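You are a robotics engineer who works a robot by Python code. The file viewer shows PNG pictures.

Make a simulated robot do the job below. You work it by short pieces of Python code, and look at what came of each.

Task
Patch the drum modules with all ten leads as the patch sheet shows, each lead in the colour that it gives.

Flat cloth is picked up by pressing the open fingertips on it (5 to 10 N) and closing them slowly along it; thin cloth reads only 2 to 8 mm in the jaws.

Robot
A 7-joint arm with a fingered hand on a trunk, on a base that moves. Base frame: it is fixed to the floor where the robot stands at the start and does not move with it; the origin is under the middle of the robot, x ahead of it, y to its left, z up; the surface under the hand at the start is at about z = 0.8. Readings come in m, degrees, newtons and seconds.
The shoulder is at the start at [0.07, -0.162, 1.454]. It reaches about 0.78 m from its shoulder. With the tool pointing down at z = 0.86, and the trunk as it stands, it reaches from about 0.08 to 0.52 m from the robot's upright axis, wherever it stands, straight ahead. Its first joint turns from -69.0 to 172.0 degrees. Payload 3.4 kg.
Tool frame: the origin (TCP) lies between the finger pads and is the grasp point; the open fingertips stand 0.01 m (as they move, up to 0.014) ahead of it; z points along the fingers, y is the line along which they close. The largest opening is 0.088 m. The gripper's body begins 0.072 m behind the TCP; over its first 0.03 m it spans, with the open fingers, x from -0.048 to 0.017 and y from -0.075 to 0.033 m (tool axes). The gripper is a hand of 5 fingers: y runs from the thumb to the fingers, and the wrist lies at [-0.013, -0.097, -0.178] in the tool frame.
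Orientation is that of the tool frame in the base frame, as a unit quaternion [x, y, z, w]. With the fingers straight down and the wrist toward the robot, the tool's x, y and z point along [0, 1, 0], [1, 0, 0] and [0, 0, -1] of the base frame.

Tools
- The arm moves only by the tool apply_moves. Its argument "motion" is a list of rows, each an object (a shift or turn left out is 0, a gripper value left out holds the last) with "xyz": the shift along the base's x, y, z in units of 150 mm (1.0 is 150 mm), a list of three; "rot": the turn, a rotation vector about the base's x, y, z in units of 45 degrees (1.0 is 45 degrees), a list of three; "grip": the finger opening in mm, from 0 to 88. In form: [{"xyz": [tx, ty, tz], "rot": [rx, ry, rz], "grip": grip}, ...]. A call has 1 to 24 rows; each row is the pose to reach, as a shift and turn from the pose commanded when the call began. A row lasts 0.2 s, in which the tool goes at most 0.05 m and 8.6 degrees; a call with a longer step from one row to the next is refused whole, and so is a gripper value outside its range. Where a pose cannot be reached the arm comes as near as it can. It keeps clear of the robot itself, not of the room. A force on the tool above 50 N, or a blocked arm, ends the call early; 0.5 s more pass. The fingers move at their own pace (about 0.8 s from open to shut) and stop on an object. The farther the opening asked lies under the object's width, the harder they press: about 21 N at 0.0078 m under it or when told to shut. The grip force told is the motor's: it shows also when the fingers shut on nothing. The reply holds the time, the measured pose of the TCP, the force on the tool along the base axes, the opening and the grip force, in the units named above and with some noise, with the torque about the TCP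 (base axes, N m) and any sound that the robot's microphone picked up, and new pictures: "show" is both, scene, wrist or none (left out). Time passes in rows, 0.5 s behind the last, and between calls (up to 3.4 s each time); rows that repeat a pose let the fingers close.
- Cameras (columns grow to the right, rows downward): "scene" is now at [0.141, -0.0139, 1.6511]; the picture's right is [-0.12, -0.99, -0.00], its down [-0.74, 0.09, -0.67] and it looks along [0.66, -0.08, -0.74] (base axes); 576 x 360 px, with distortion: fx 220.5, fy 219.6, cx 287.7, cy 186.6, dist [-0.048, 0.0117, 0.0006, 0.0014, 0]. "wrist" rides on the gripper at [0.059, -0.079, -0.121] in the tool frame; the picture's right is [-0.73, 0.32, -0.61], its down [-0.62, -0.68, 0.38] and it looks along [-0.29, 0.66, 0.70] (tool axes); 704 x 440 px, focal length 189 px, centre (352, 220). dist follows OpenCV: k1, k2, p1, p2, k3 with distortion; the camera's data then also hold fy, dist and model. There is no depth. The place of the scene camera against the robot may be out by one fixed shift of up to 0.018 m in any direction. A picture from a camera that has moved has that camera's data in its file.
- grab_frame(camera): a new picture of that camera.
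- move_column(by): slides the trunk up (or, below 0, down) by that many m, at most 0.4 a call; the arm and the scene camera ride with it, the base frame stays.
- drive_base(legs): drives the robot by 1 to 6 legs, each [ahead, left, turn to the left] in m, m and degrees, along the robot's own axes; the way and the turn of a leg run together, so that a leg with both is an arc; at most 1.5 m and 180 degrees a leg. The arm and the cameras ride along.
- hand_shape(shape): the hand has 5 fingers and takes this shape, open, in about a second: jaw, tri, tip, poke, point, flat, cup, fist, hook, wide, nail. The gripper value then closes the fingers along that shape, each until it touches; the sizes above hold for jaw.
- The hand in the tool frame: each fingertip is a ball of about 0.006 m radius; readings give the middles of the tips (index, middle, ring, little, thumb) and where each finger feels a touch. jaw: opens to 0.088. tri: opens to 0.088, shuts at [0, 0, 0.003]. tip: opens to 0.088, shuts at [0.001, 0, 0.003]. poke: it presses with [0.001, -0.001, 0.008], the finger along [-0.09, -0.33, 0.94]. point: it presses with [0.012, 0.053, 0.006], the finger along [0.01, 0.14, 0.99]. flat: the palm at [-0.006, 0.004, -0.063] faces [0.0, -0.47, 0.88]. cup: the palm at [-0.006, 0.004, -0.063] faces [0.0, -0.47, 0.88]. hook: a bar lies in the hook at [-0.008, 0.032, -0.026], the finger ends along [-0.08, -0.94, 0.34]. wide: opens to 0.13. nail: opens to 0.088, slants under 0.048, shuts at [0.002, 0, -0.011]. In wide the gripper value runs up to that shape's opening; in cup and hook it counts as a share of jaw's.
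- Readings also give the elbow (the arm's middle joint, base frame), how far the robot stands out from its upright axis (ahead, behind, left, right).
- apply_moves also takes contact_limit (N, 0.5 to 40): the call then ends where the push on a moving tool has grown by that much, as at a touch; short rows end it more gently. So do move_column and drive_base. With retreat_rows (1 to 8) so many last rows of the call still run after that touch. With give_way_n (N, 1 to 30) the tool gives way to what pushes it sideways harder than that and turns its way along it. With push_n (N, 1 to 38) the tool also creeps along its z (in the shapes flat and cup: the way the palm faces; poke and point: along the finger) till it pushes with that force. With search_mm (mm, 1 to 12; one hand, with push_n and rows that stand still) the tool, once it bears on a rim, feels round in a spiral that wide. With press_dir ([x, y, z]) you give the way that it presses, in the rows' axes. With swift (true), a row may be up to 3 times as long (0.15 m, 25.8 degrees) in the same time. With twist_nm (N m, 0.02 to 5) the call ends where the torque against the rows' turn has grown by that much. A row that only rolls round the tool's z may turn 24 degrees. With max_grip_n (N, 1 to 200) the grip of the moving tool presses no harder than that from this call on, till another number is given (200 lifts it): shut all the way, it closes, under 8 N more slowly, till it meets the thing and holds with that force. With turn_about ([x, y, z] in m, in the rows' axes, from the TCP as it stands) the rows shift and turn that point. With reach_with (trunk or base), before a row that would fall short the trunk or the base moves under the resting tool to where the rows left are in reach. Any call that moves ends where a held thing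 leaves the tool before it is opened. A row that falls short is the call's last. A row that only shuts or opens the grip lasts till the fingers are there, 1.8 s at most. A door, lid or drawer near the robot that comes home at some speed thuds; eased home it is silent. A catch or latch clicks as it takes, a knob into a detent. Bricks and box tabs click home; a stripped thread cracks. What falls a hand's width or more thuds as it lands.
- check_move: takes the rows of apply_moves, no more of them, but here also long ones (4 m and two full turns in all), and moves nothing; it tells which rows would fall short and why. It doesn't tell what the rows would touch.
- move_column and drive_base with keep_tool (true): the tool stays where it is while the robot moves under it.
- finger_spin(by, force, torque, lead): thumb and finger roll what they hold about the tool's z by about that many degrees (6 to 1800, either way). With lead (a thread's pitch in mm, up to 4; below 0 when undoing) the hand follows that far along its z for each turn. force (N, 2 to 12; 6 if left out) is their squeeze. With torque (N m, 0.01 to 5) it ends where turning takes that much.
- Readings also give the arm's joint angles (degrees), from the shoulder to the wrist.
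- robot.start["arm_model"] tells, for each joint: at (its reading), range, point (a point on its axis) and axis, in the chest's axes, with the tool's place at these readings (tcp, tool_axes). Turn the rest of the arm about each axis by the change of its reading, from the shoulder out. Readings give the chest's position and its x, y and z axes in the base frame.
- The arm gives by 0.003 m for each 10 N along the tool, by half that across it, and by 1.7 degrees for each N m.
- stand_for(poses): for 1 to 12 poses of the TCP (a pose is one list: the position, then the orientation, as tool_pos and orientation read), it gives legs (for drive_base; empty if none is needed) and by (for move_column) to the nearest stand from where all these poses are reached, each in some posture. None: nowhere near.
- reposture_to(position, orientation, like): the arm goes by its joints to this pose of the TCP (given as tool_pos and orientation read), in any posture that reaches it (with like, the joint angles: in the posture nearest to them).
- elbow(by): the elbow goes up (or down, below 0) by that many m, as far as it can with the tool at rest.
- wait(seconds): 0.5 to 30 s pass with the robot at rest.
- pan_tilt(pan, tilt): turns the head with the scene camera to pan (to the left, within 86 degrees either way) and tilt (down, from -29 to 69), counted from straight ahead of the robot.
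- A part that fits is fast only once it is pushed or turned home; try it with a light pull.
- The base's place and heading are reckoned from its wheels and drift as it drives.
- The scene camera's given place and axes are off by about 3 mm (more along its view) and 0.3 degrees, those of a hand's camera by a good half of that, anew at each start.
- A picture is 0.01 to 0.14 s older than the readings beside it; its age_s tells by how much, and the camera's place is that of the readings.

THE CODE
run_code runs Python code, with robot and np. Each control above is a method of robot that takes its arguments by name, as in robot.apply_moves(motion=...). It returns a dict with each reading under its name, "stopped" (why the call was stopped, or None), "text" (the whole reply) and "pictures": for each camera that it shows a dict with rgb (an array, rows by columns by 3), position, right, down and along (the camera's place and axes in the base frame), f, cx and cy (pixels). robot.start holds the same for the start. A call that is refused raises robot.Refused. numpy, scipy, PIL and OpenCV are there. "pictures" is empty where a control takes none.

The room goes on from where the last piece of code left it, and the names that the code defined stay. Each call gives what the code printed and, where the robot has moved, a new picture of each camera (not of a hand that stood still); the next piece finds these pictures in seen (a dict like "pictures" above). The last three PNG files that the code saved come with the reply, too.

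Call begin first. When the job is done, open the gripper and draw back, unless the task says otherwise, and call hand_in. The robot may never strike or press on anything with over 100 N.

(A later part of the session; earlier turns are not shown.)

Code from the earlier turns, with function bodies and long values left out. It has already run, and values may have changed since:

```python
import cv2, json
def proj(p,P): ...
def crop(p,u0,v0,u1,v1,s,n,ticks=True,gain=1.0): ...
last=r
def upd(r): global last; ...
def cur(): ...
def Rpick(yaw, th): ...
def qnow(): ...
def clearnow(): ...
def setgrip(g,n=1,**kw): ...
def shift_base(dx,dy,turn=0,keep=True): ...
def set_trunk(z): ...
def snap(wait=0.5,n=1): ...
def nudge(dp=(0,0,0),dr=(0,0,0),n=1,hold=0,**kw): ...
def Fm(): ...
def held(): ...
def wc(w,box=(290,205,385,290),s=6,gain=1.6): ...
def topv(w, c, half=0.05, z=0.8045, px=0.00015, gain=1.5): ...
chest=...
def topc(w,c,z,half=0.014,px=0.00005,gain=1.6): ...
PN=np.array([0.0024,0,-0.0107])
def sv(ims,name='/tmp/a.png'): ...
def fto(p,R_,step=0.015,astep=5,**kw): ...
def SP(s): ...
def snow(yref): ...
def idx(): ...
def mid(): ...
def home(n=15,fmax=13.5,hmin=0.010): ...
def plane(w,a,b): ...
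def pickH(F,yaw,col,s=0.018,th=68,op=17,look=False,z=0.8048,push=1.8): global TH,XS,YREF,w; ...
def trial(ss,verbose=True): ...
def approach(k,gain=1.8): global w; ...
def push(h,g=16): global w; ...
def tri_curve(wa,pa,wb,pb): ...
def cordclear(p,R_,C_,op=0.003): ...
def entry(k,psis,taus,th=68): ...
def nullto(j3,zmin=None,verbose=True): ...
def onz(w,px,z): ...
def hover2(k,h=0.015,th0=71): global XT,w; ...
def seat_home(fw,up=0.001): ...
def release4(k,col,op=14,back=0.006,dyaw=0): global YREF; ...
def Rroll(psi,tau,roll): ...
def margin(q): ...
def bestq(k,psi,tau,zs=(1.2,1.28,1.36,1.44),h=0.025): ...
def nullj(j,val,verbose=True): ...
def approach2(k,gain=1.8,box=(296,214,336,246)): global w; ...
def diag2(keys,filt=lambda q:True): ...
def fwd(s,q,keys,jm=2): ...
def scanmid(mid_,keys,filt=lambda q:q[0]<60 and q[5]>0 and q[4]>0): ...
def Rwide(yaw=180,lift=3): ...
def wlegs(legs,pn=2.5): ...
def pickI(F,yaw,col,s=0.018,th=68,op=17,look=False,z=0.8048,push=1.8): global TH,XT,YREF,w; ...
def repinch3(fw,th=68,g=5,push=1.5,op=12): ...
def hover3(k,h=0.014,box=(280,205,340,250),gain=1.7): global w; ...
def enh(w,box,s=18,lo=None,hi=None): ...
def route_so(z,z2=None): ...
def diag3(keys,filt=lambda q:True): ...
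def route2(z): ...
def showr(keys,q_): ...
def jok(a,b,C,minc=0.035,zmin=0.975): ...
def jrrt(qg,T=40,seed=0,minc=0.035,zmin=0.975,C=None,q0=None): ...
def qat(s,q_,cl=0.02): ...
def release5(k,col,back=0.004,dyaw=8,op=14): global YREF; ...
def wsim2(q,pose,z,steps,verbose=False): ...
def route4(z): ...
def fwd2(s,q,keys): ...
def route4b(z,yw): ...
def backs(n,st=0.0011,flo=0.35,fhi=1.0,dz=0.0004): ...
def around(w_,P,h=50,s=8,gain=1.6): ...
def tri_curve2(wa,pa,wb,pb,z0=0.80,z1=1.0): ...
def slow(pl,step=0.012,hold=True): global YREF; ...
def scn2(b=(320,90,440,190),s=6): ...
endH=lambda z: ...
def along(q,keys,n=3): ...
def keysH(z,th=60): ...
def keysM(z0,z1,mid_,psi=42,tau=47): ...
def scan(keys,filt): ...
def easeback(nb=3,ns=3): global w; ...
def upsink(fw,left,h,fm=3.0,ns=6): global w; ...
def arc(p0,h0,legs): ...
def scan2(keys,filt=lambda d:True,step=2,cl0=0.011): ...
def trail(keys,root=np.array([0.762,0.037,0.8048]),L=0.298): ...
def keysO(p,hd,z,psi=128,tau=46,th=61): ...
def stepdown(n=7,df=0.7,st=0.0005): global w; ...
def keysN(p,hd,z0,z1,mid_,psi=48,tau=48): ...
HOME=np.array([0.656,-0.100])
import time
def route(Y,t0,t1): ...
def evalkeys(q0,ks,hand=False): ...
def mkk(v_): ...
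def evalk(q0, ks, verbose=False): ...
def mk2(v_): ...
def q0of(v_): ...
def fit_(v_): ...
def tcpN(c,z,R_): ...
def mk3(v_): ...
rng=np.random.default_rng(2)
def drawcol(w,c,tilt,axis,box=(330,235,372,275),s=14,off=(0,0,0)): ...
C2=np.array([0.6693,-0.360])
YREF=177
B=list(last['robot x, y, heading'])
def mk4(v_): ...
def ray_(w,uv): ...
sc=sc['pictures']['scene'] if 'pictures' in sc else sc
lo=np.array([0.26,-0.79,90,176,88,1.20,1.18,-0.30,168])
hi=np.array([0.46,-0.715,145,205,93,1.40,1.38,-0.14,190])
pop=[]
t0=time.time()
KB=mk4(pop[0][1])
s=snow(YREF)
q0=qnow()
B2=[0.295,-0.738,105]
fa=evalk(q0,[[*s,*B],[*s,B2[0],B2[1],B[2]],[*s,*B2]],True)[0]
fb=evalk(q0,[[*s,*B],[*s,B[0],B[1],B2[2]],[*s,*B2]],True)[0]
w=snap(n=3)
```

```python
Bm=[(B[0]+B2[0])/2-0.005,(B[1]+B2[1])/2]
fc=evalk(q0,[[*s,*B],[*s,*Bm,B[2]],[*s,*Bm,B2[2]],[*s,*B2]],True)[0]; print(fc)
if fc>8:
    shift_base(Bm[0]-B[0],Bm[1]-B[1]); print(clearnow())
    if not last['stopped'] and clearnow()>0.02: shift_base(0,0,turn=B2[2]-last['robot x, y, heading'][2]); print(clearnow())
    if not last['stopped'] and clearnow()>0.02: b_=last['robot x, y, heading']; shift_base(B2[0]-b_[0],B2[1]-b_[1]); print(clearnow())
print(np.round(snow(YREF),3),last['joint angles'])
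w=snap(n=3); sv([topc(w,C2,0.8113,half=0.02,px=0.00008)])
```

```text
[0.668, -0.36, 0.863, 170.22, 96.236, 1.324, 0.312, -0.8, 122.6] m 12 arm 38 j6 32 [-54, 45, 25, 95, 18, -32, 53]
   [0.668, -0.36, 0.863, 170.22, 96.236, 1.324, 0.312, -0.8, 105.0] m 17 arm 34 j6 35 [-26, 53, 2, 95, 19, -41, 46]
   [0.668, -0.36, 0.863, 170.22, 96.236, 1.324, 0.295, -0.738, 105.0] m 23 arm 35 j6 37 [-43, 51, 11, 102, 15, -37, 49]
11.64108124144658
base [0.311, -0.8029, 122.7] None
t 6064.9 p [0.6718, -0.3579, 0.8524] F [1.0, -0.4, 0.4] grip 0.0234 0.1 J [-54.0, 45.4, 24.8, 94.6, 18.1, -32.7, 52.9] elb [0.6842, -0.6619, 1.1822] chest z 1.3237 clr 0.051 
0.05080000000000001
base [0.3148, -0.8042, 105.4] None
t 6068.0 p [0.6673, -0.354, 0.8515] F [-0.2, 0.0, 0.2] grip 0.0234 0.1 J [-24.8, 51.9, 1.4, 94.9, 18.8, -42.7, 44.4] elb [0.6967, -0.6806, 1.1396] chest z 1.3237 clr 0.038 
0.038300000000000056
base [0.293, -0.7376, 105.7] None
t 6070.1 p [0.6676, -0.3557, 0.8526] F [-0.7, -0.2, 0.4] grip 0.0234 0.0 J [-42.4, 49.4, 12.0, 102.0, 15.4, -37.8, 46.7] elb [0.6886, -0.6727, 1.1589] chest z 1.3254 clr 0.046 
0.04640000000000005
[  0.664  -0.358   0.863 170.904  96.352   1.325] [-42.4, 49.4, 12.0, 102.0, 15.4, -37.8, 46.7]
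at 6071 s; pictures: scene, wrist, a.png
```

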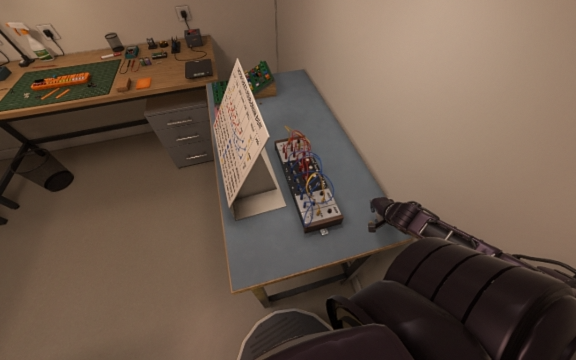

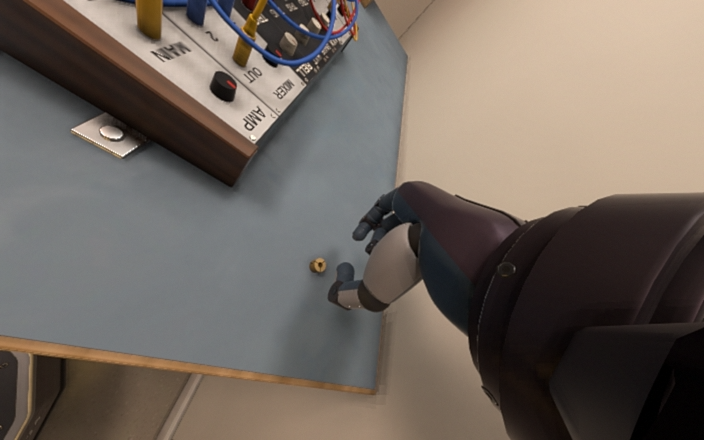

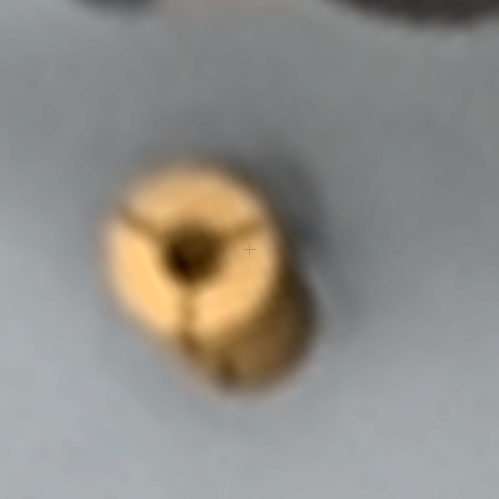

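```python
C2=np.array([0.6693-0.0002-0.001,-0.360+0.0047-0.001]); Y=176; TH_=92; Rn=Rpick(Y,TH_)
r=fto(tcpN(C2,0.826,Rn),Rn,step=0.008,contact_limit=3,hold=2); print(r['stopped'],last['joint angles'],clearnow()); YREF=Y
w=snap(n=3); sv([topc(w,C2,0.8113,half=0.02,px=0.00008),wc(w,(310,215,385,290),6.67)[:500]])
```

```text
None [-38.9, 51.9, 4.0, 90.4, 21.2, -22.6, 42.6] 0.04460000000000003
at 6073 s; pictures: scene, wrist, a.png
```

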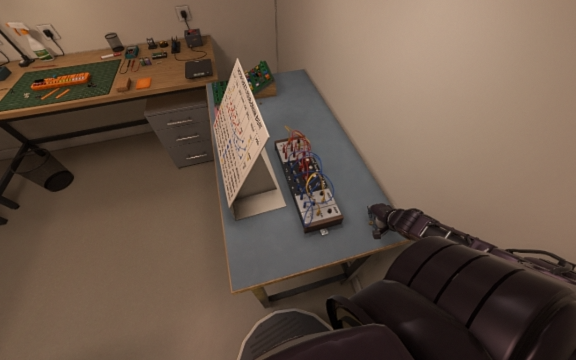

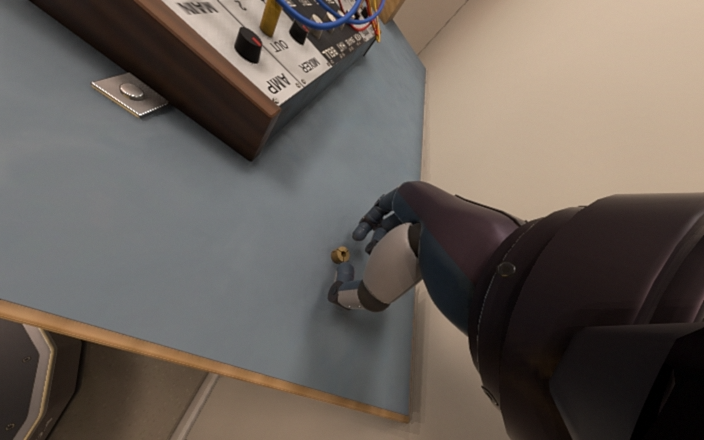

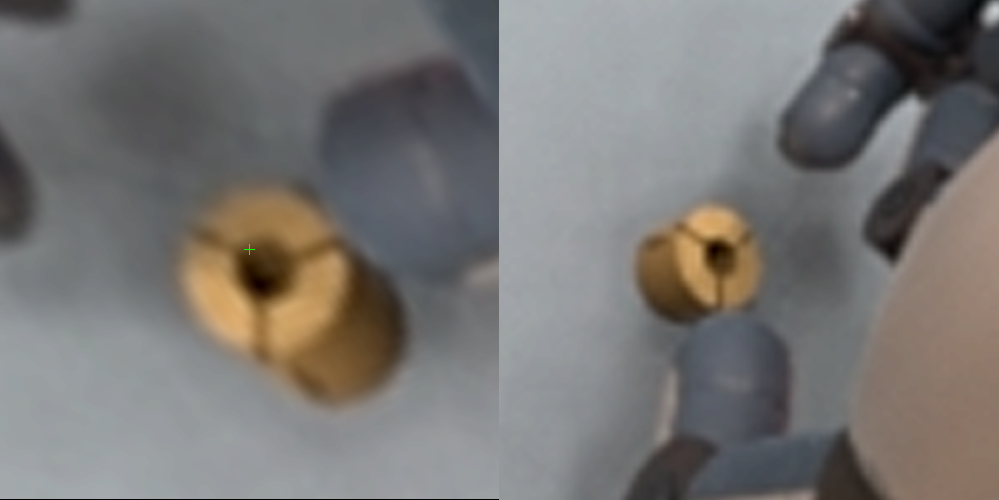

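```python
C2=C2+[-0.0016,-0.0012]
r=fto(tcpN(C2,0.817,Rn),Rn,step=0.005,contact_limit=2.5,hold=2); print(r['stopped'])
r=fto(tcpN(C2,0.8075,Rn),Rn,step=0.003,contact_limit=2.5,hold=3); print(r['stopped'],np.round(cur()[0]+cur()[1].apply(PN),4),np.round(Fm(),1))
w1=snap(n=2); zt=(cur()[0]+cur()[1].apply(PN))[2]
if zt<0.8092:
    upd(robot.apply_moves(motion=[{'grip':0}]*4,max_grip_n=5)); print('w %.1f f %.1f'%(last['grip_width']*1000,last['grasp_force']),np.round(Fm(),1))
    w2=snap(n=2); ZG=(cur()[0]+cur()[1].apply(PN))[2]
    r=nudge([0,0,0.010],n=3,hold=2); print('w %.1f f %.1f'%(last['grip_width']*1000,last['grasp_force']),ZG)
    w3=snap(n=2); sv([wc(x,(310,215,385,290),6) for x in (w1,w2,w3)])
t0=chest()[0][2]
print(trial([[0.678,-0.30,0.818,177,92,t0],[0.678,-0.20,0.818,178,92,t0],[0.678,-0.20,0.818,178,92,1.24],[0.668,-0.10,0.816,184,92,1.24],[0.658,-0.098,0.808,184,92,1.24]]))
```

```text
None
None [ 0.6663 -0.3573  0.8068] [ 0.3 -0.1  0.6]
w 0.0 f 5.7 [0.1 0.1 0.2]
w 0.0 f 4.9 0.8065124741965793
    [0.678, -0.3, 0.818, 177.0, 92.0, 1.324] m 31 arm 45 hand 30 table [-21, 58, -13, 77, 32, -18, 38]
    [0.678, -0.2, 0.818, 178.0, 92.0, 1.324] m 48 arm 47 hand 32 table [16, 57, -45, 51, 70, -15, 6]
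    [0.678, -0.2, 0.818, 178.0, 92.0, 1.24] m 56 arm 39 hand 32 table [8, 71, -38, 74, 55, -24, 30]
    [0.668, -0.1, 0.816, 184.0, 92.0, 1.24] m -7 arm 44 hand 30 table [40, 49, -39, 29, 83, -34, -29]
    [0.658, -0.098, 0.808, 184.0, 92.0, 1.24] m -7 arm 68 hand 22 table [41, 47, -39, 28, 82, -33, -29]
False
at 6081 s; pictures: scene, wrist, a.png
```

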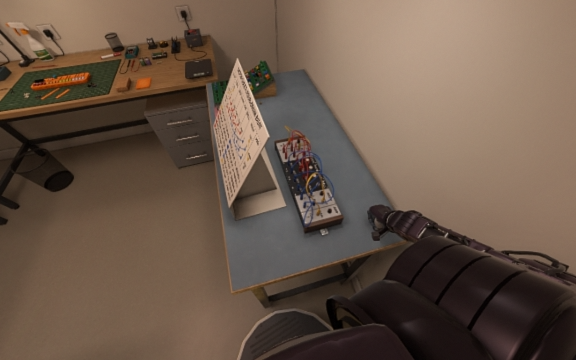

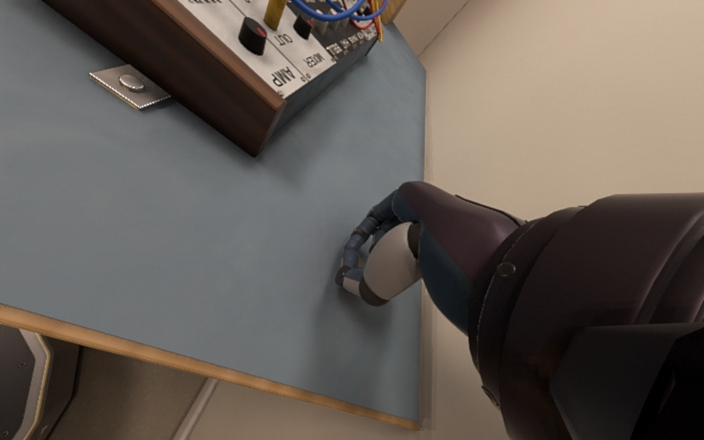

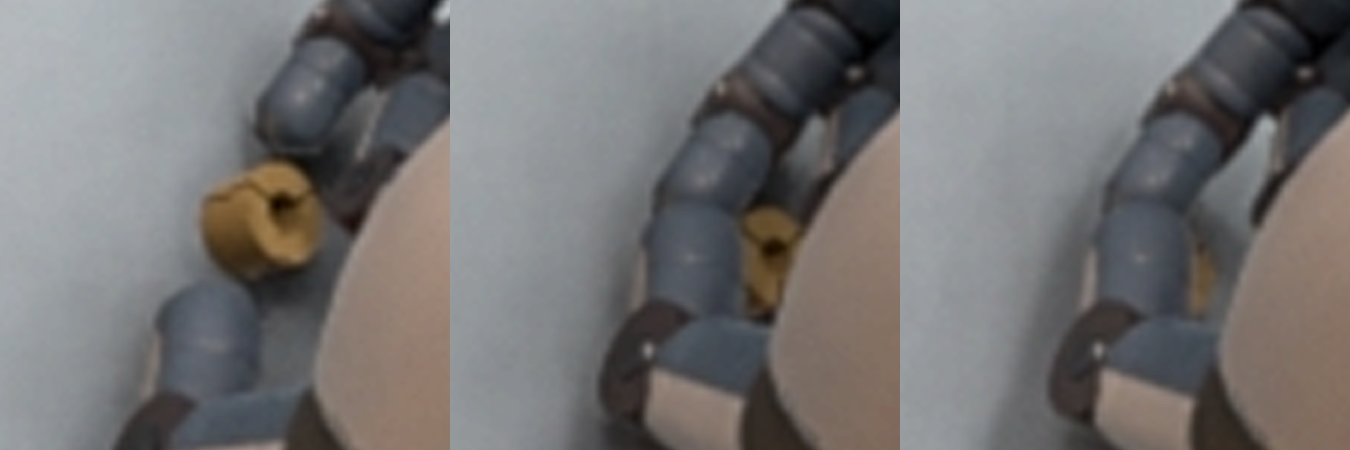

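```python
WBAD=w1; PBAD=cur()
nudge([0,0,0.012],n=3,hold=1,contact_limit=3); setgrip(24,n=3); w=snap(n=3)
sv([topc(w,C2+[0.008,0],0.8113,half=0.02,px=0.00008),wc(w,(310,215,385,290),6.67)[:500]]); print(C2+[0.008,0])
```

```text
[ 0.6745 -0.3575]
at 6084 s; pictures: scene, wrist, a.png
```

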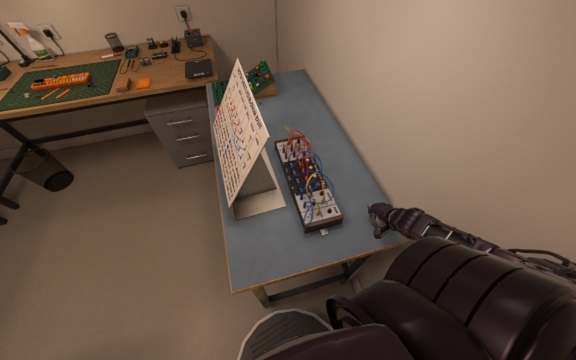

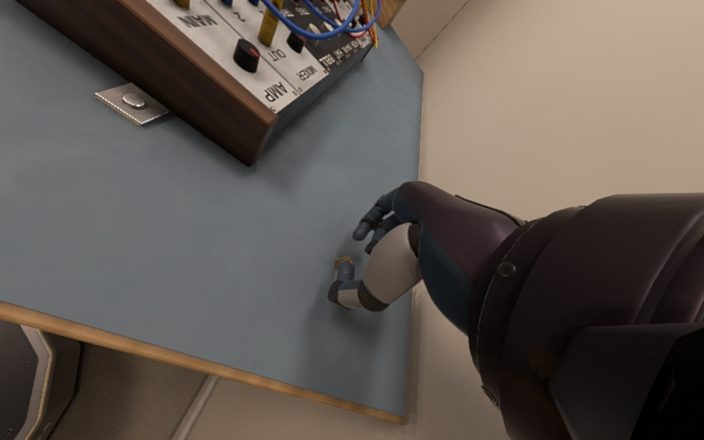

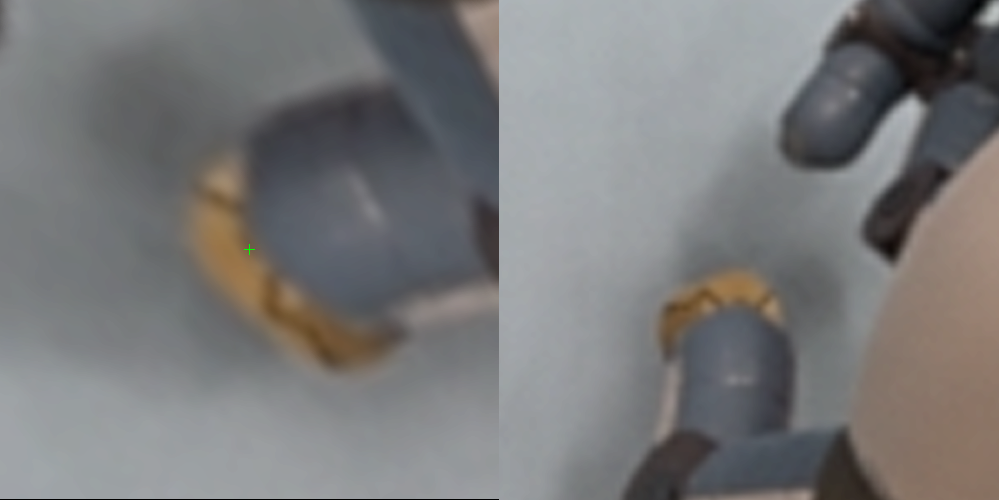

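```python
def tool_xy(w,uv,zt=PN[2]-0.0047):
    p,R_=cur(); o,d=ray_(w,uv); o=R_.inv().apply(o-p); d=R_.inv().apply(d); return (o+d*(zt-o[2])/d[2])[:2]
for nme,uv in (('good open',(354.7,250.5)),('good shut',(354.7,253.7)),('bad',(357.2,249.7))): print(nme,np.round(tool_xy(w,uv)*1000,1))
C2=np.array([0.6745+0.0025+0.002,-0.3575-0.0016+0.001])
r=fto(tcpN(C2,0.824,Rn),Rn,step=0.005,contact_limit=2.5,hold=2); w0=snap(n=2)
r=fto(tcpN(C2,0.816,Rn),Rn,step=0.004,contact_limit=2.5,hold=2); w=snap(n=3)
sv([crop(x,335,235,375,275,14,None,gain=1.7) for x in (w0,w)]); print(np.round(cur()[0]+cur()[1].apply(PN),4))
```

```text
good open [ 3.4 -2.1]
good shut [ 2.4 -4.4]
bad [ 1.7 -0. ]
[ 0.6788 -0.3593  0.8162]
at 6087 s; pictures: scene, wrist, a.png
```

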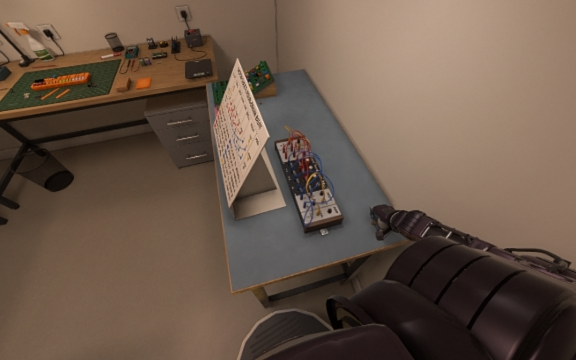

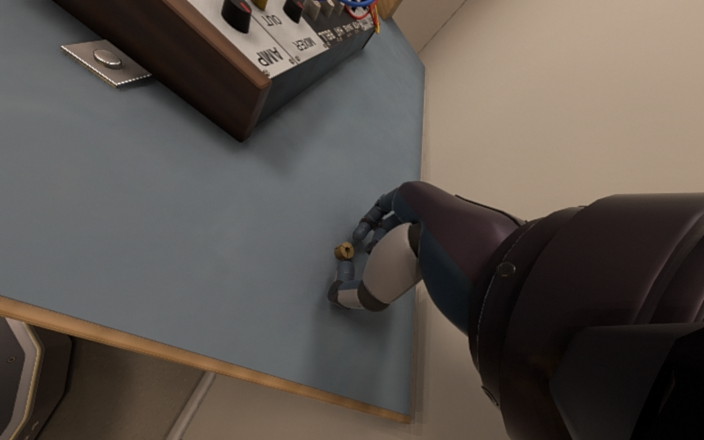

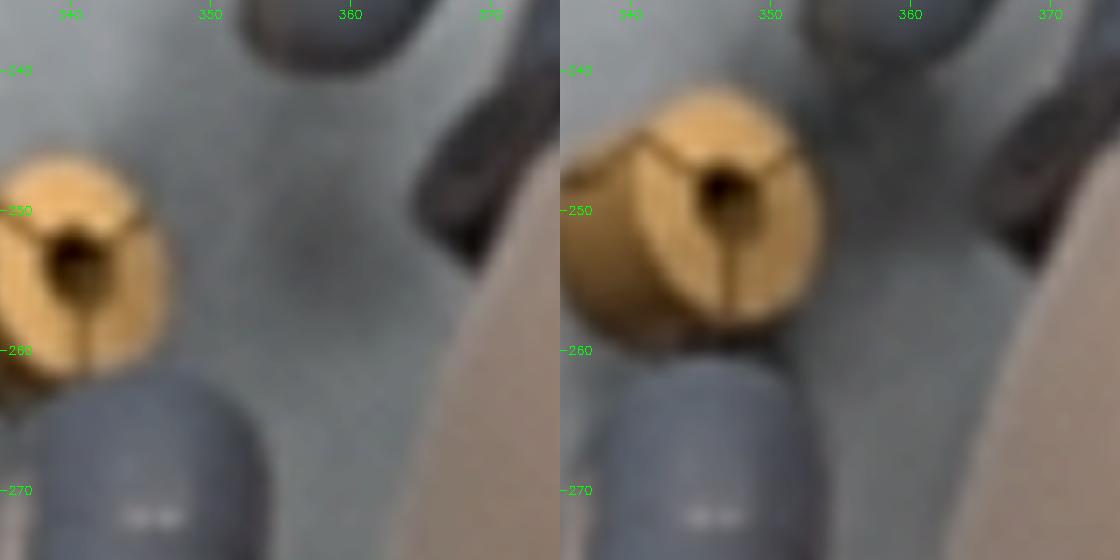

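```python
for nme,uv in (('index shut',(352.8,243.0)),('thumb shut',(351.2,256.0)),('index open',(359.5,233.0)),('thumb open',(345.8,269.5))): print(nme,np.round(tool_xy(w,uv,-0.0112)*1000,1))
zz=(cur()[0]+cur()[1].apply(PN))[2]; print('collet',np.round(tool_xy(w,(347.0,249.7),PN[2]+zz-0.8113)*1000,1))
p,R_=cur(); im=crop(w,325,220,380,285,12,None,gain=1.9)
for f_ in (last['fingertips'][0],last['fingertips'][4]):
    P=p+R_.apply(f_); uv=proj(w,P)[0]; rr=0.006/np.linalg.norm(P-w['position'])*w['f']*1.05; cv2.circle(im,tuple(((uv-[325,220])*12).astype(int).tolist()),int(rr*12),(0,255,0),1)
sv([im,crop(w2,325,220,380,285,12,None,gain=1.9)]); print(last['fingertips'])
```

```text
index shut [5.3 5.6]
thumb shut [ 2.2 -5.1]
index open [ 3.1 18.3]
thumb open [  2.2 -17.1]
collet [5.  0.8]
[[0.0012, 0.0182, -0.0101], [-0.0067, -0.004, -0.0408], [-0.0203, -0.0063, -0.0478], [-0.0309, -0.0077, -0.0524], [0.0024, -0.0173, -0.0121]]
at 6087 s; pictures: a.png
```

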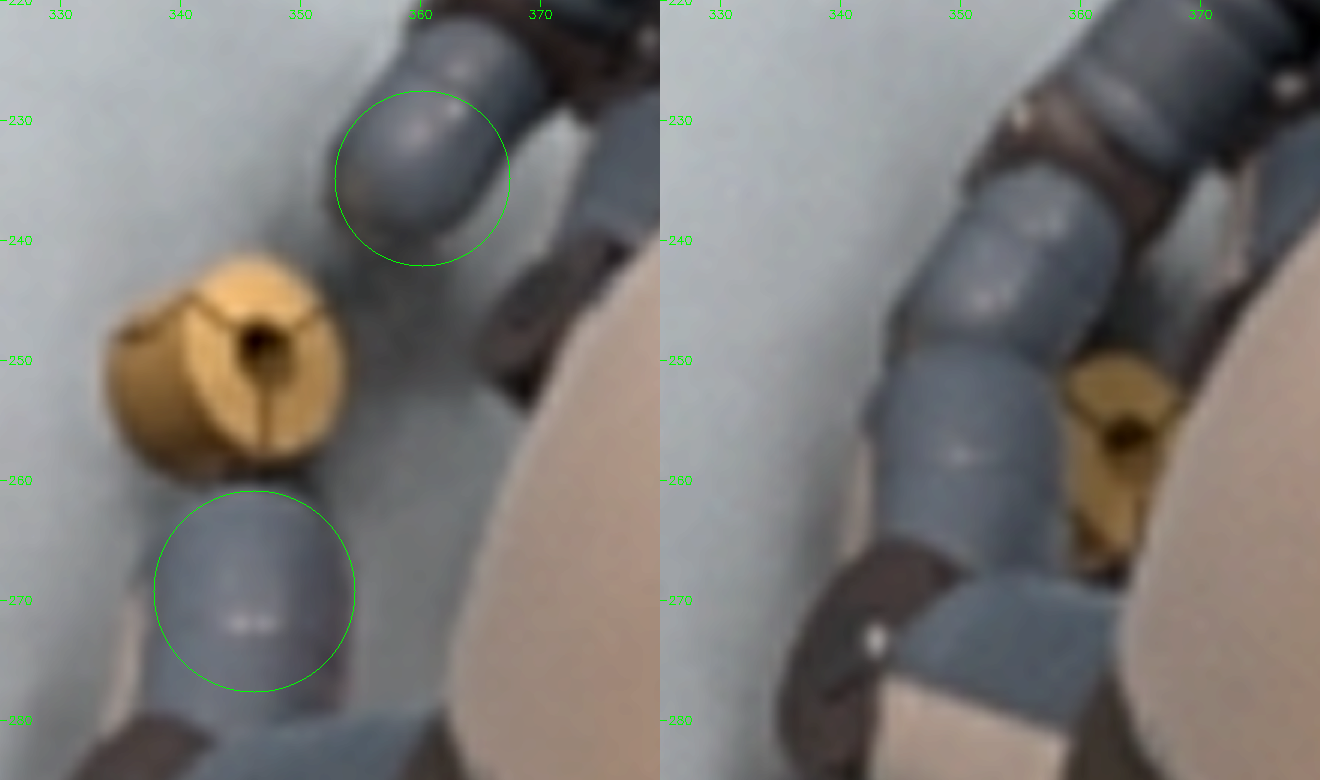

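```python
p,R_=cur(); C2=(p+R_.apply(PN)+R_.apply([0.0013,0.0012,0]))[:2]
r=fto(tcpN(C2,0.8080,Rn),Rn,step=0.003,contact_limit=2.5,hold=4); print(r['stopped'],np.round(cur()[0]+cur()[1].apply(PN),4),np.round(Fm(),1))
w=snap(n=3); sv([crop(w,335,232,375,272,16,None,gain=1.8)])
zz=(cur()[0]+cur()[1].apply(PN))[2]
for uv in ((353,249),(354,249),(353,250)): print(uv,np.round(tool_xy(w,uv,PN[2]+zz-0.8113)*1000,1))
```

```text
None [ 0.6774 -0.3564  0.8065] [ 0.1 -0.1 -0.2]
(353, 249) [ 5.4 -2.1]
(354, 249) [ 4.6 -1.6]
(353, 250) [ 5.  -2.9]
at 6089 s; pictures: scene, wrist, a.png
```

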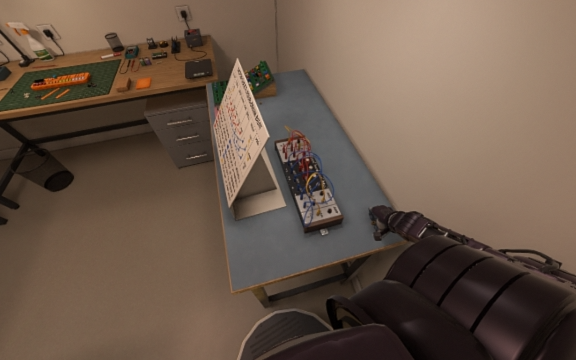

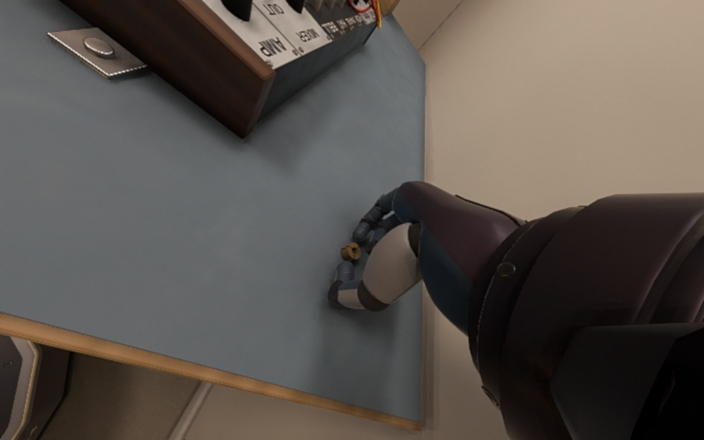

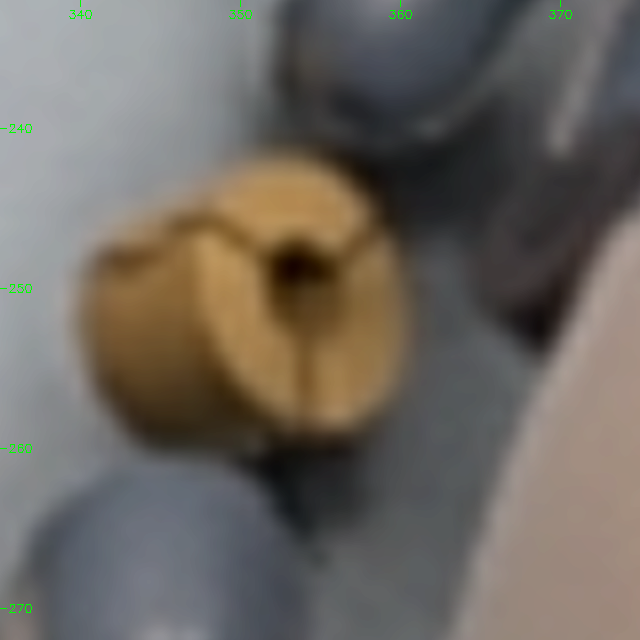

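```python
p,R_=cur(); nudge(np.array([0,0,0.001])+R_.apply([0.0003,-0.0005,0]),hold=3); w1=snap(n=2)
upd(robot.apply_moves(motion=[{'grip':0}]*4,max_grip_n=5)); print('w %.1f f %.1f'%(last['grip_width']*1000,last['grasp_force']),np.round(Fm(),1))
w2=snap(n=2); ZG=(cur()[0]+cur()[1].apply(PN))[2]
r=nudge([0,0,0.010],n=3,hold=2); print('w %.1f f %.1f'%(last['grip_width']*1000,last['grasp_force']),ZG)
w3=snap(n=2); sv([wc(x,(310,215,385,290),6) for x in (w1,w2,w3)])
t0=chest()[0][2]
print(trial([[0.678,-0.30,0.818,177,92,t0],[0.678,-0.22,0.818,177,92,t0],[0.678,-0.22,0.818,177,92,1.21],[0.668,-0.11,0.816,181,92,1.21],[0.658,-0.098,0.808,182,92,1.21]]))
```

```text
w 7.7 f 5.1 [-0.3 -0.  -0. ]
w 7.7 f 4.8 0.8088013201531378
    [0.678, -0.3, 0.818, 177.0, 92.0, 1.324] m 30 arm 43 hand 32 table [-21, 58, -12, 77, 32, -18, 38]
    [0.678, -0.22, 0.818, 177.0, 92.0, 1.324] m 48 arm 48 hand 32 table [8, 58, -37, 58, 56, -16, 19]
    [0.678, -0.22, 0.818, 177.0, 92.0, 1.21] m 55 arm 21 hand 32 table [-7, 77, -24, 84, 49, -26, 40]
    [0.668, -0.11, 0.816, 181.0, 92.0, 1.21] m 43 arm 26 hand 30 table [31, 56, -33, 49, 67, -38, -6]
    [0.658, -0.098, 0.808, 182.0, 92.0, 1.21] m 41 arm 72 hand 22 table [35, 52, -33, 43, 68, -37, -12]
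True
at 6095 s; pictures: scene, wrist, a.png
```

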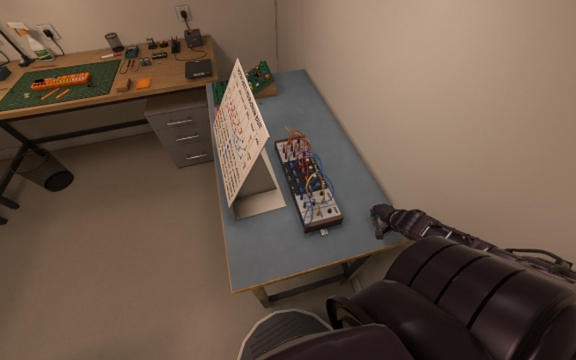

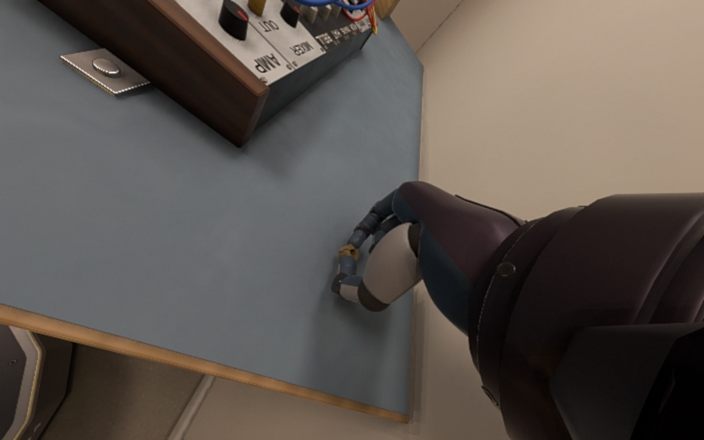

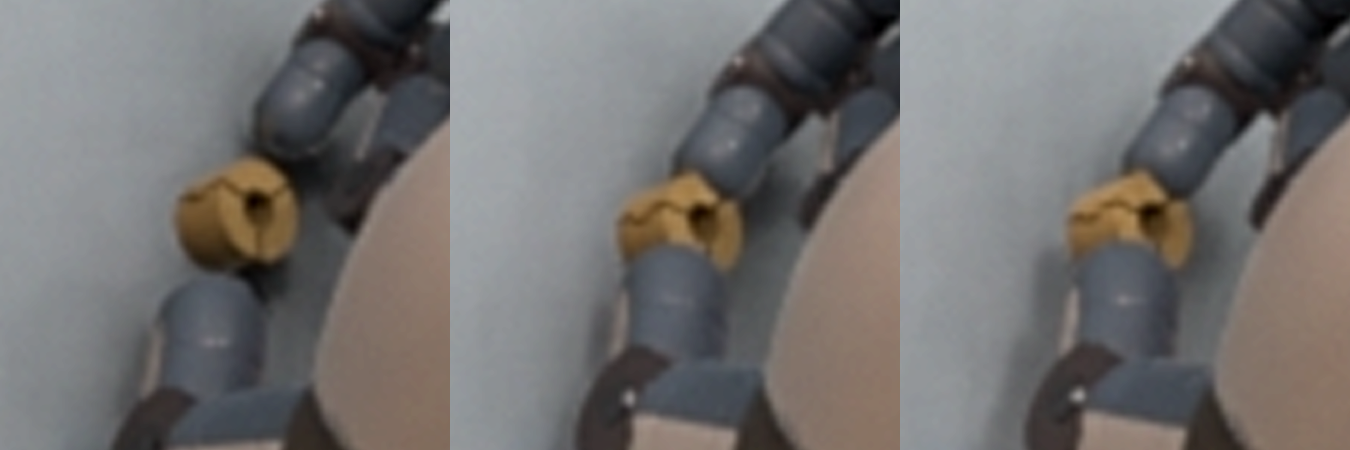

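```python
ims=[]; ok=slow([[0.678,-0.29,0.816,177,92,t0],[0.676,-0.195,0.817,177,92,t0]],step=0.012); ims.append(wc(snap(n=1),(310,215,385,290),5))
if ok:
    ss=[[0.676,-0.195,0.817,177,92,1.23],[0.668,-0.12,0.816,180,92,1.23],[0.659,-0.098,0.814,182,92,1.23]]
    if trial(ss):
        set_trunk(1.23); print(last['grip_width'],last['grasp_force'],clearnow()); ims.append(wc(snap(n=1),(310,215,385,290),5))
        if held(): ok=slow(ss[1:],step=0.012); ims.append(wc(snap(n=1),(310,215,385,290),5))
sv(ims)
```

```text
[0.678, -0.29, 0.816, 177.0, 92.0, 1.324] w 6.4 f 4.8 F [ 0.  -0.3  0.1] [-17, 58, -16, 74, 35, -18, 36] 0.051 
   [0.676, -0.195, 0.817, 177.0, 92.0, 1.324] w 6.2 f 5.2 F [0.5 0.1 0.1] [16, 56, -44, 50, 68, -15, 8] 0.065 
    [0.676, -0.195, 0.817, 177.0, 92.0, 1.23] m 55 arm 39 hand 31 table [9, 72, -36, 75, 54, -26, 32]
    [0.668, -0.12, 0.816, 180.0, 92.0, 1.23] m 47 arm 44 hand 30 table [31, 58, -40, 49, 71, -32, -3]
    [0.659, -0.098, 0.814, 182.0, 92.0, 1.23] m 36 arm 72 hand 28 table [38, 52, -40, 38, 75, -34, -15]
0.0063 4.9 0.039400000000000046
   [0.668, -0.12, 0.816, 180.0, 92.0, 1.23] w 5.2 f 4.6 F [-0.1  0.1 -0.2] [30, 57, -39, 50, 69, -32, -2] 0.070 
   [0.659, -0.098, 0.814, 182.0, 92.0, 1.23] w 6.0 f 4.7 F [-0.1 -0.3 -0.1] [38, 51, -38, 37, 74, -34, -16] 0.074
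at 6112 s; pictures: scene, wrist, a.png
```

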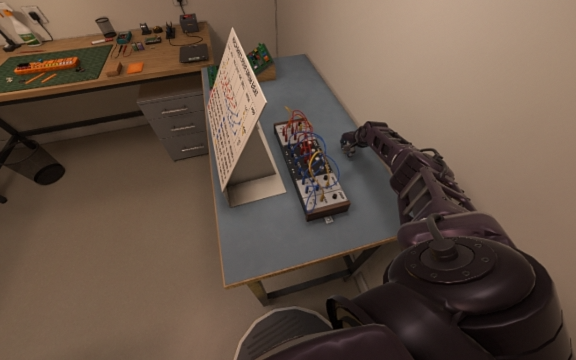

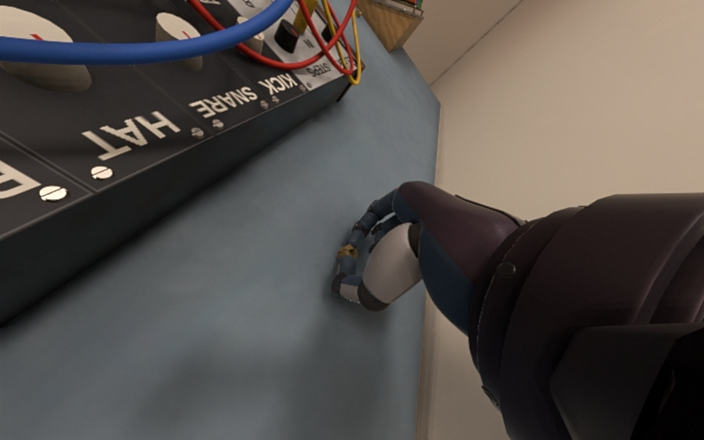

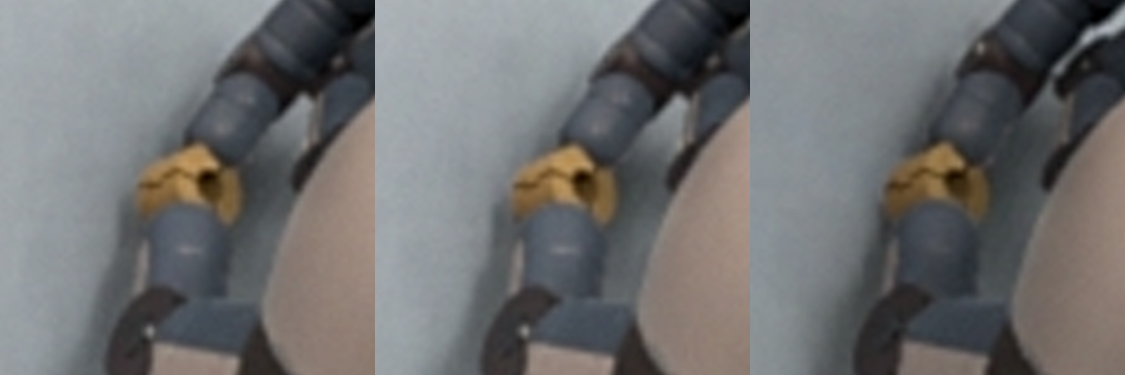

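```python
r=nudge([0,0,-0.010],n=7,contact_limit=1.6); print(r['stopped'],np.round(cur()[0]+cur()[1].apply(PN),4),np.round(Fm(),1)); C3=(cur()[0]+cur()[1].apply(PN))[:2]
for g_ in (11,16,24): setgrip(g_,n=2)
w1=snap(n=2); nudge([0,0,0.018],n=4,hold=1,contact_limit=3); nudge([0.012,-0.008,0.012],n=3,hold=2,contact_limit=3); w=snap(n=3)
sv([wc(w1,(320,225,380,285),8.34)[:500],topc(w,HOME,0.8113,half=0.02,px=0.00008)])
```

```text
stopped in row 6: the force on the tool changed by as much as was asked; the commanded pose now lies on the row's line, as far along as the tool got [ 0.6602 -0.0945  0.809 ] [-0.9  0.3  1.4]
at 6120 s; pictures: scene, wrist, a.png
```

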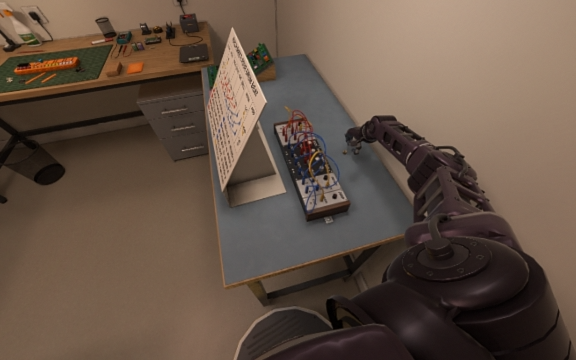

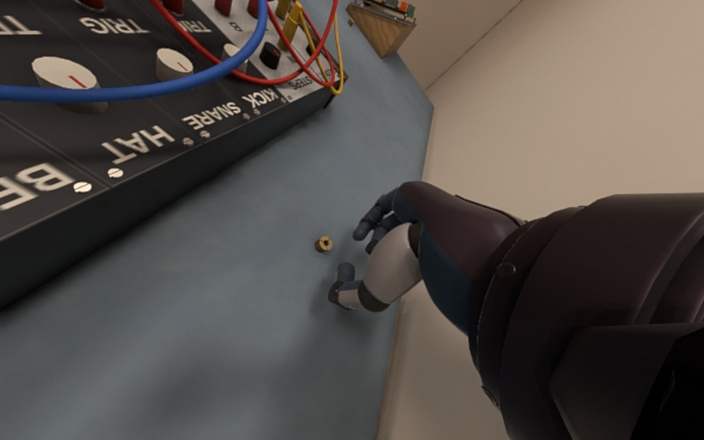

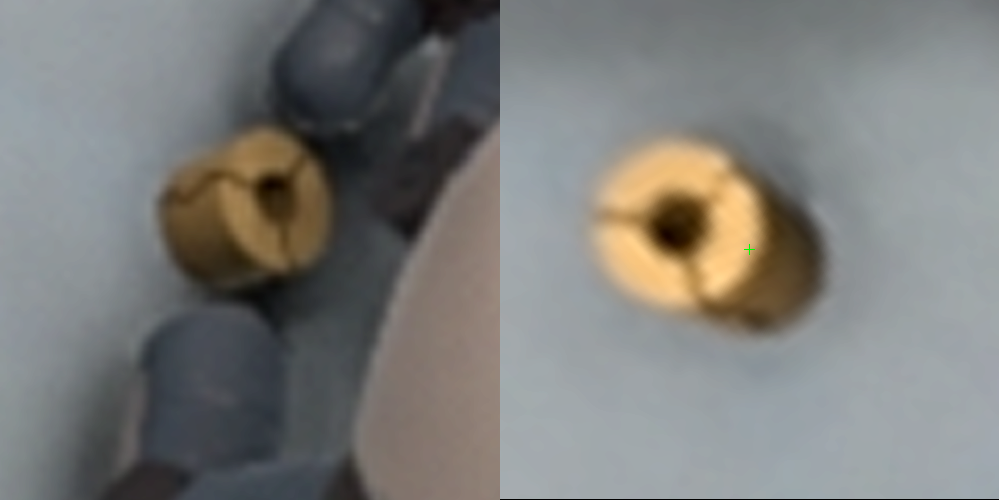

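```python
YREF=182; s=snow(YREF); print(np.round(s,3),last['joint angles'])
for yw,th in ((195,92),(205,100),(215,110),(205,80)):
    print(yw,th); print(trial([[0.672,-0.11,0.91,190,92,1.23],[0.665,-0.09,0.93,yw,th,1.23],[0.665,-0.17,0.93,yw,th,1.23]]))
```

```text
[  0.672  -0.104   0.838 182.518  91.944   1.232] [34.8, 56.6, -37.8, 46.3, 73.2, -36.4, -10.7]
195 92
    [0.672, -0.11, 0.91, 190.0, 92.0, 1.23] m 36 arm 50 hand 47 wall [36, 65, -36, 58, 79, -45, -15]
    [0.665, -0.09, 0.93, 195.0, 92.0, 1.23] m 30 arm 49 hand 46 wall [44, 61, -36, 50, 80, -51, -26]
    [0.665, -0.17, 0.93, 195.0, 92.0, 1.23] m 31 arm 24 hand 46 wall [18, 81, -35, 79, 88, -36, -8]
True
205 100
    [0.672, -0.11, 0.91, 190.0, 92.0, 1.23] m 36 arm 50 hand 47 wall [36, 65, -36, 58, 79, -45, -15]
    [0.665, -0.09, 0.93, 205.0, 100.0, 1.23] m 32 arm 51 hand 49 wall [42, 62, -36, 53, 80, -49, -36]
    [0.665, -0.17, 0.93, 205.0, 100.0, 1.23] m 33 arm 23 hand 53 wall [19, 82, -36, 81, 86, -34, -18]
True
215 110
    [0.672, -0.11, 0.91, 190.0, 92.0, 1.23] m 36 arm 50 hand 47 wall [36, 65, -36, 58, 79, -45, -15]
    [0.665, -0.09, 0.93, 215.0, 110.0, 1.23] m 36 arm 53 hand 50 wall [39, 65, -37, 59, 80, -43, -45]
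    [0.665, -0.17, 0.93, 215.0, 110.0, 1.23] m 39 arm 20 hand 61 wall [17, 84, -38, 85, 81, -27, -24]
True
205 80
    [0.672, -0.11, 0.91, 190.0, 92.0, 1.23] m 36 arm 50 hand 47 wall [36, 65, -36, 58, 79, -45, -15]
    [0.665, -0.09, 0.93, 205.0, 80.0, 1.23] m -50 arm -1000 hand 0 wall [54, 54, -33, 25, 90, -62, -51]
    [0.665, -0.17, 0.93, 205.0, 80.0, 1.23] m -50 arm -1000 hand 0 wall [23, 72, -25, 60, 107, -55, -39]
False
at 6120 s; pictures: none, as the robot has not moved
```

```python
VV=[]
ok=slow([[0.672,-0.11,0.90,190,92,1.23],[0.665,-0.08,0.915,215,108,1.23]],step=0.015,hold=False); VV.append(snap(n=4))
def big(w,box=(0,0,420,262),s=4): return crop(w,*box,s,None,gain=1.5,ticks=False)
sv([big(VV[0])])
```

```text
[0.672, -0.11, 0.9, 190.0, 92.0, 1.23] w 24.5 f 0.0 F [0.8 0.5 0.3] [34, 65, -35, 58, 78, -44, -14] 0.050 
   [0.665, -0.08, 0.915, 215.0, 108.0, 1.23] w 24.5 f 0.1 F [ 0.5  0.9 -0.3] [41, 60, -35, 51, 81, -45, -51] 0.060
at 6125 s; pictures: scene, wrist, a.png
```

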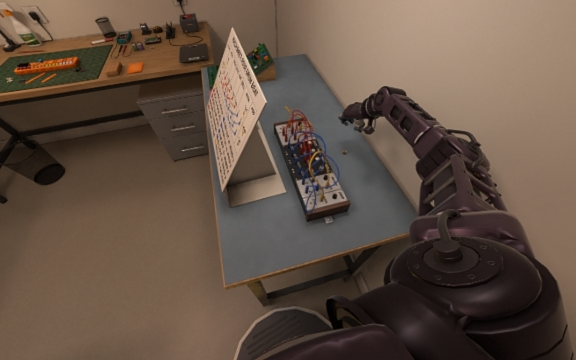

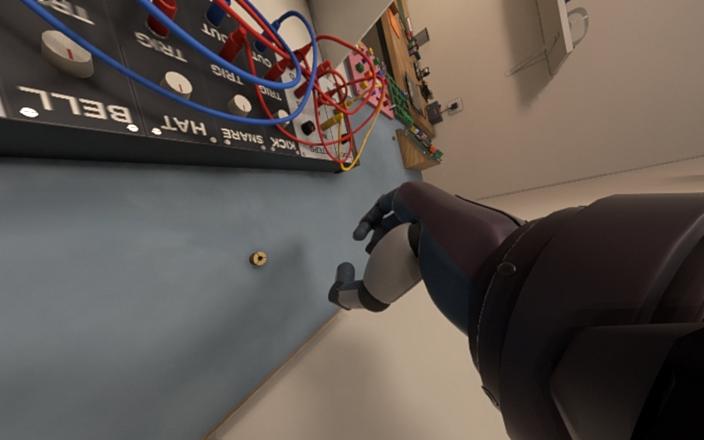

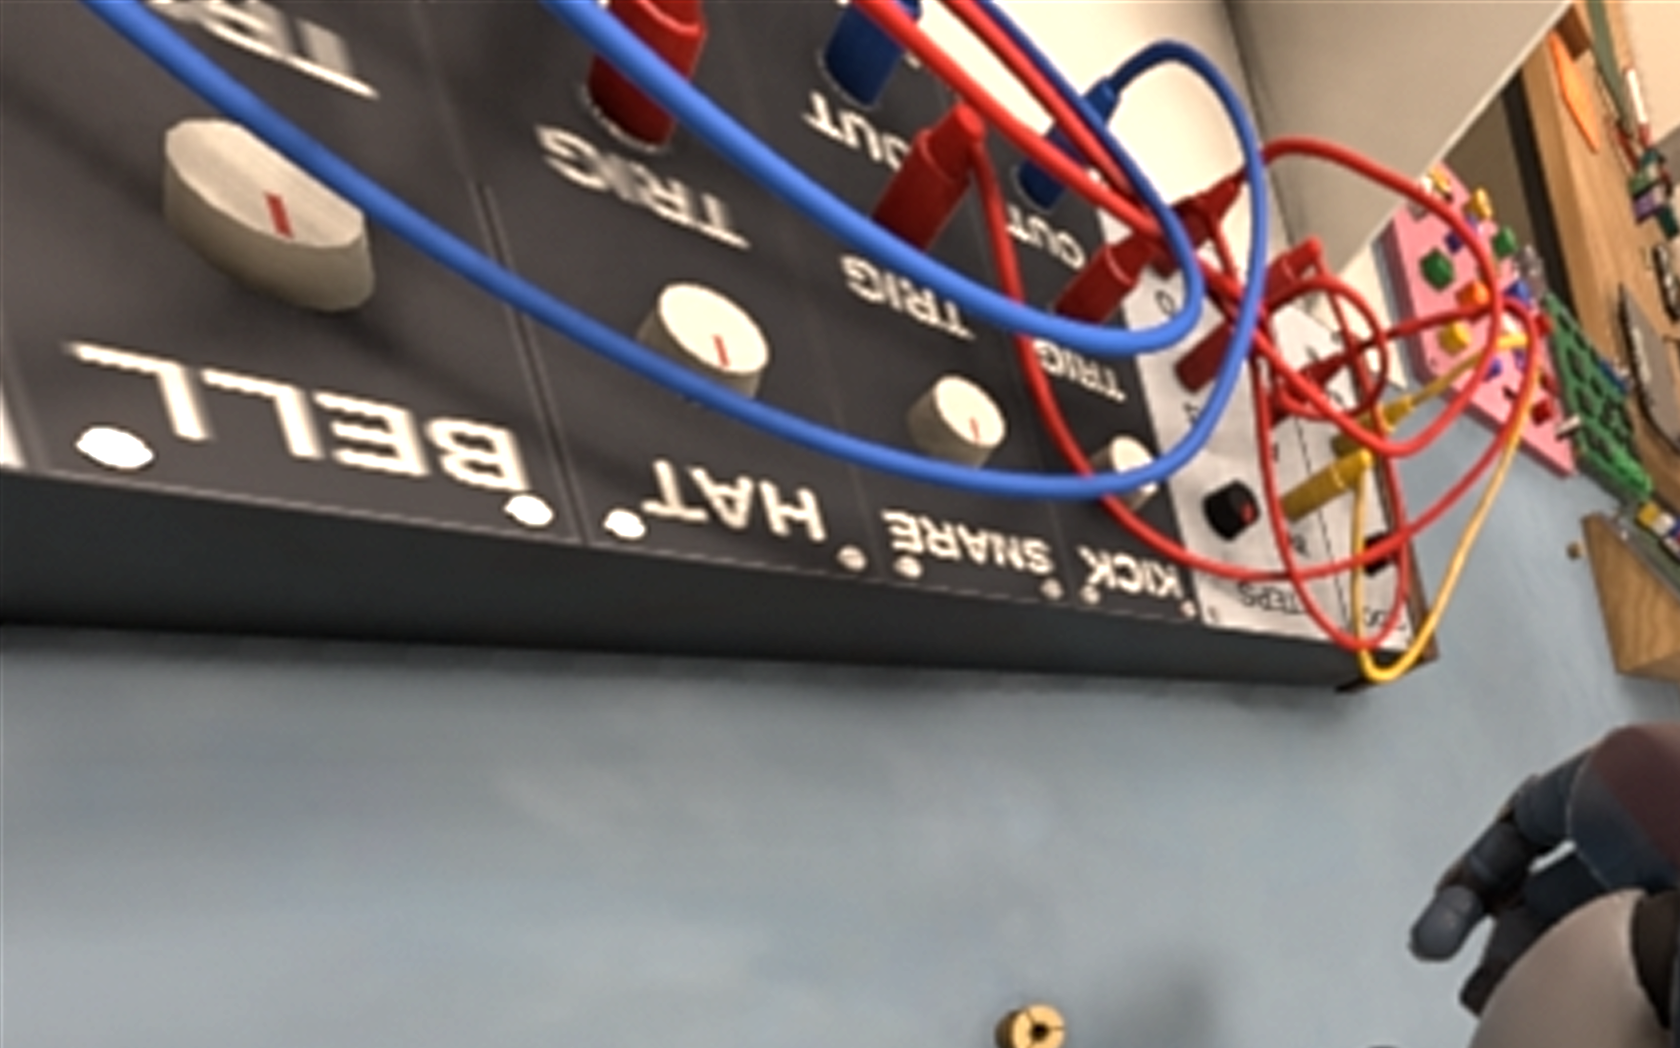

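```python
for t in ([0.645,-0.04,0.97,235,120,1.23],[0.635,-0.04,0.97,250,128,1.23],[0.62,-0.03,1.0,260,135,1.23]):
    print(trial([[0.655,-0.07,0.965,222,112,1.23],t])); p_,R_=SP(np.array(t)); print('  cam',np.round(p_+R_.apply([0.059,-0.079,-0.121]),3),np.round(R_.apply([-0.29,0.66,0.70]),2))
```

```text
[0.655, -0.07, 0.965, 222.0, 112.0, 1.23] m 31 arm 61 hand 59 wall [46, 62, -35, 55, 81, -50, -56]
    [0.645, -0.04, 0.97, 235.0, 120.0, 1.23] m 30 arm 66 hand 63 wall [52, 56, -33, 44, 85, -51, -81]
True
  cam [ 0.648 -0.169  1.037] [-0.2   0.87 -0.46]
    [0.655, -0.07, 0.965, 222.0, 112.0, 1.23] m 31 arm 61 hand 59 wall [46, 62, -35, 55, 81, -50, -56]
    [0.635, -0.04, 0.97, 250.0, 128.0, 1.23] m 27 arm 55 hand 53 wall [49, 55, -29, 42, 95, -54, -106]
True
  cam [ 0.668 -0.172  1.022] [-0.39  0.85 -0.37]
    [0.655, -0.07, 0.965, 222.0, 112.0, 1.23] m 31 arm 61 hand 59 wall [46, 62, -35, 55, 81, -50, -56]
    [0.62, -0.03, 1.0, 260.0, 135.0, 1.23] m 23 arm 53 hand 51 wall [52, 55, -26, 41, 99, -58, -119]
True
  cam [ 0.674 -0.159  1.038] [-0.53  0.8  -0.29]
at 6125 s; pictures: none, as the robot has not moved
```

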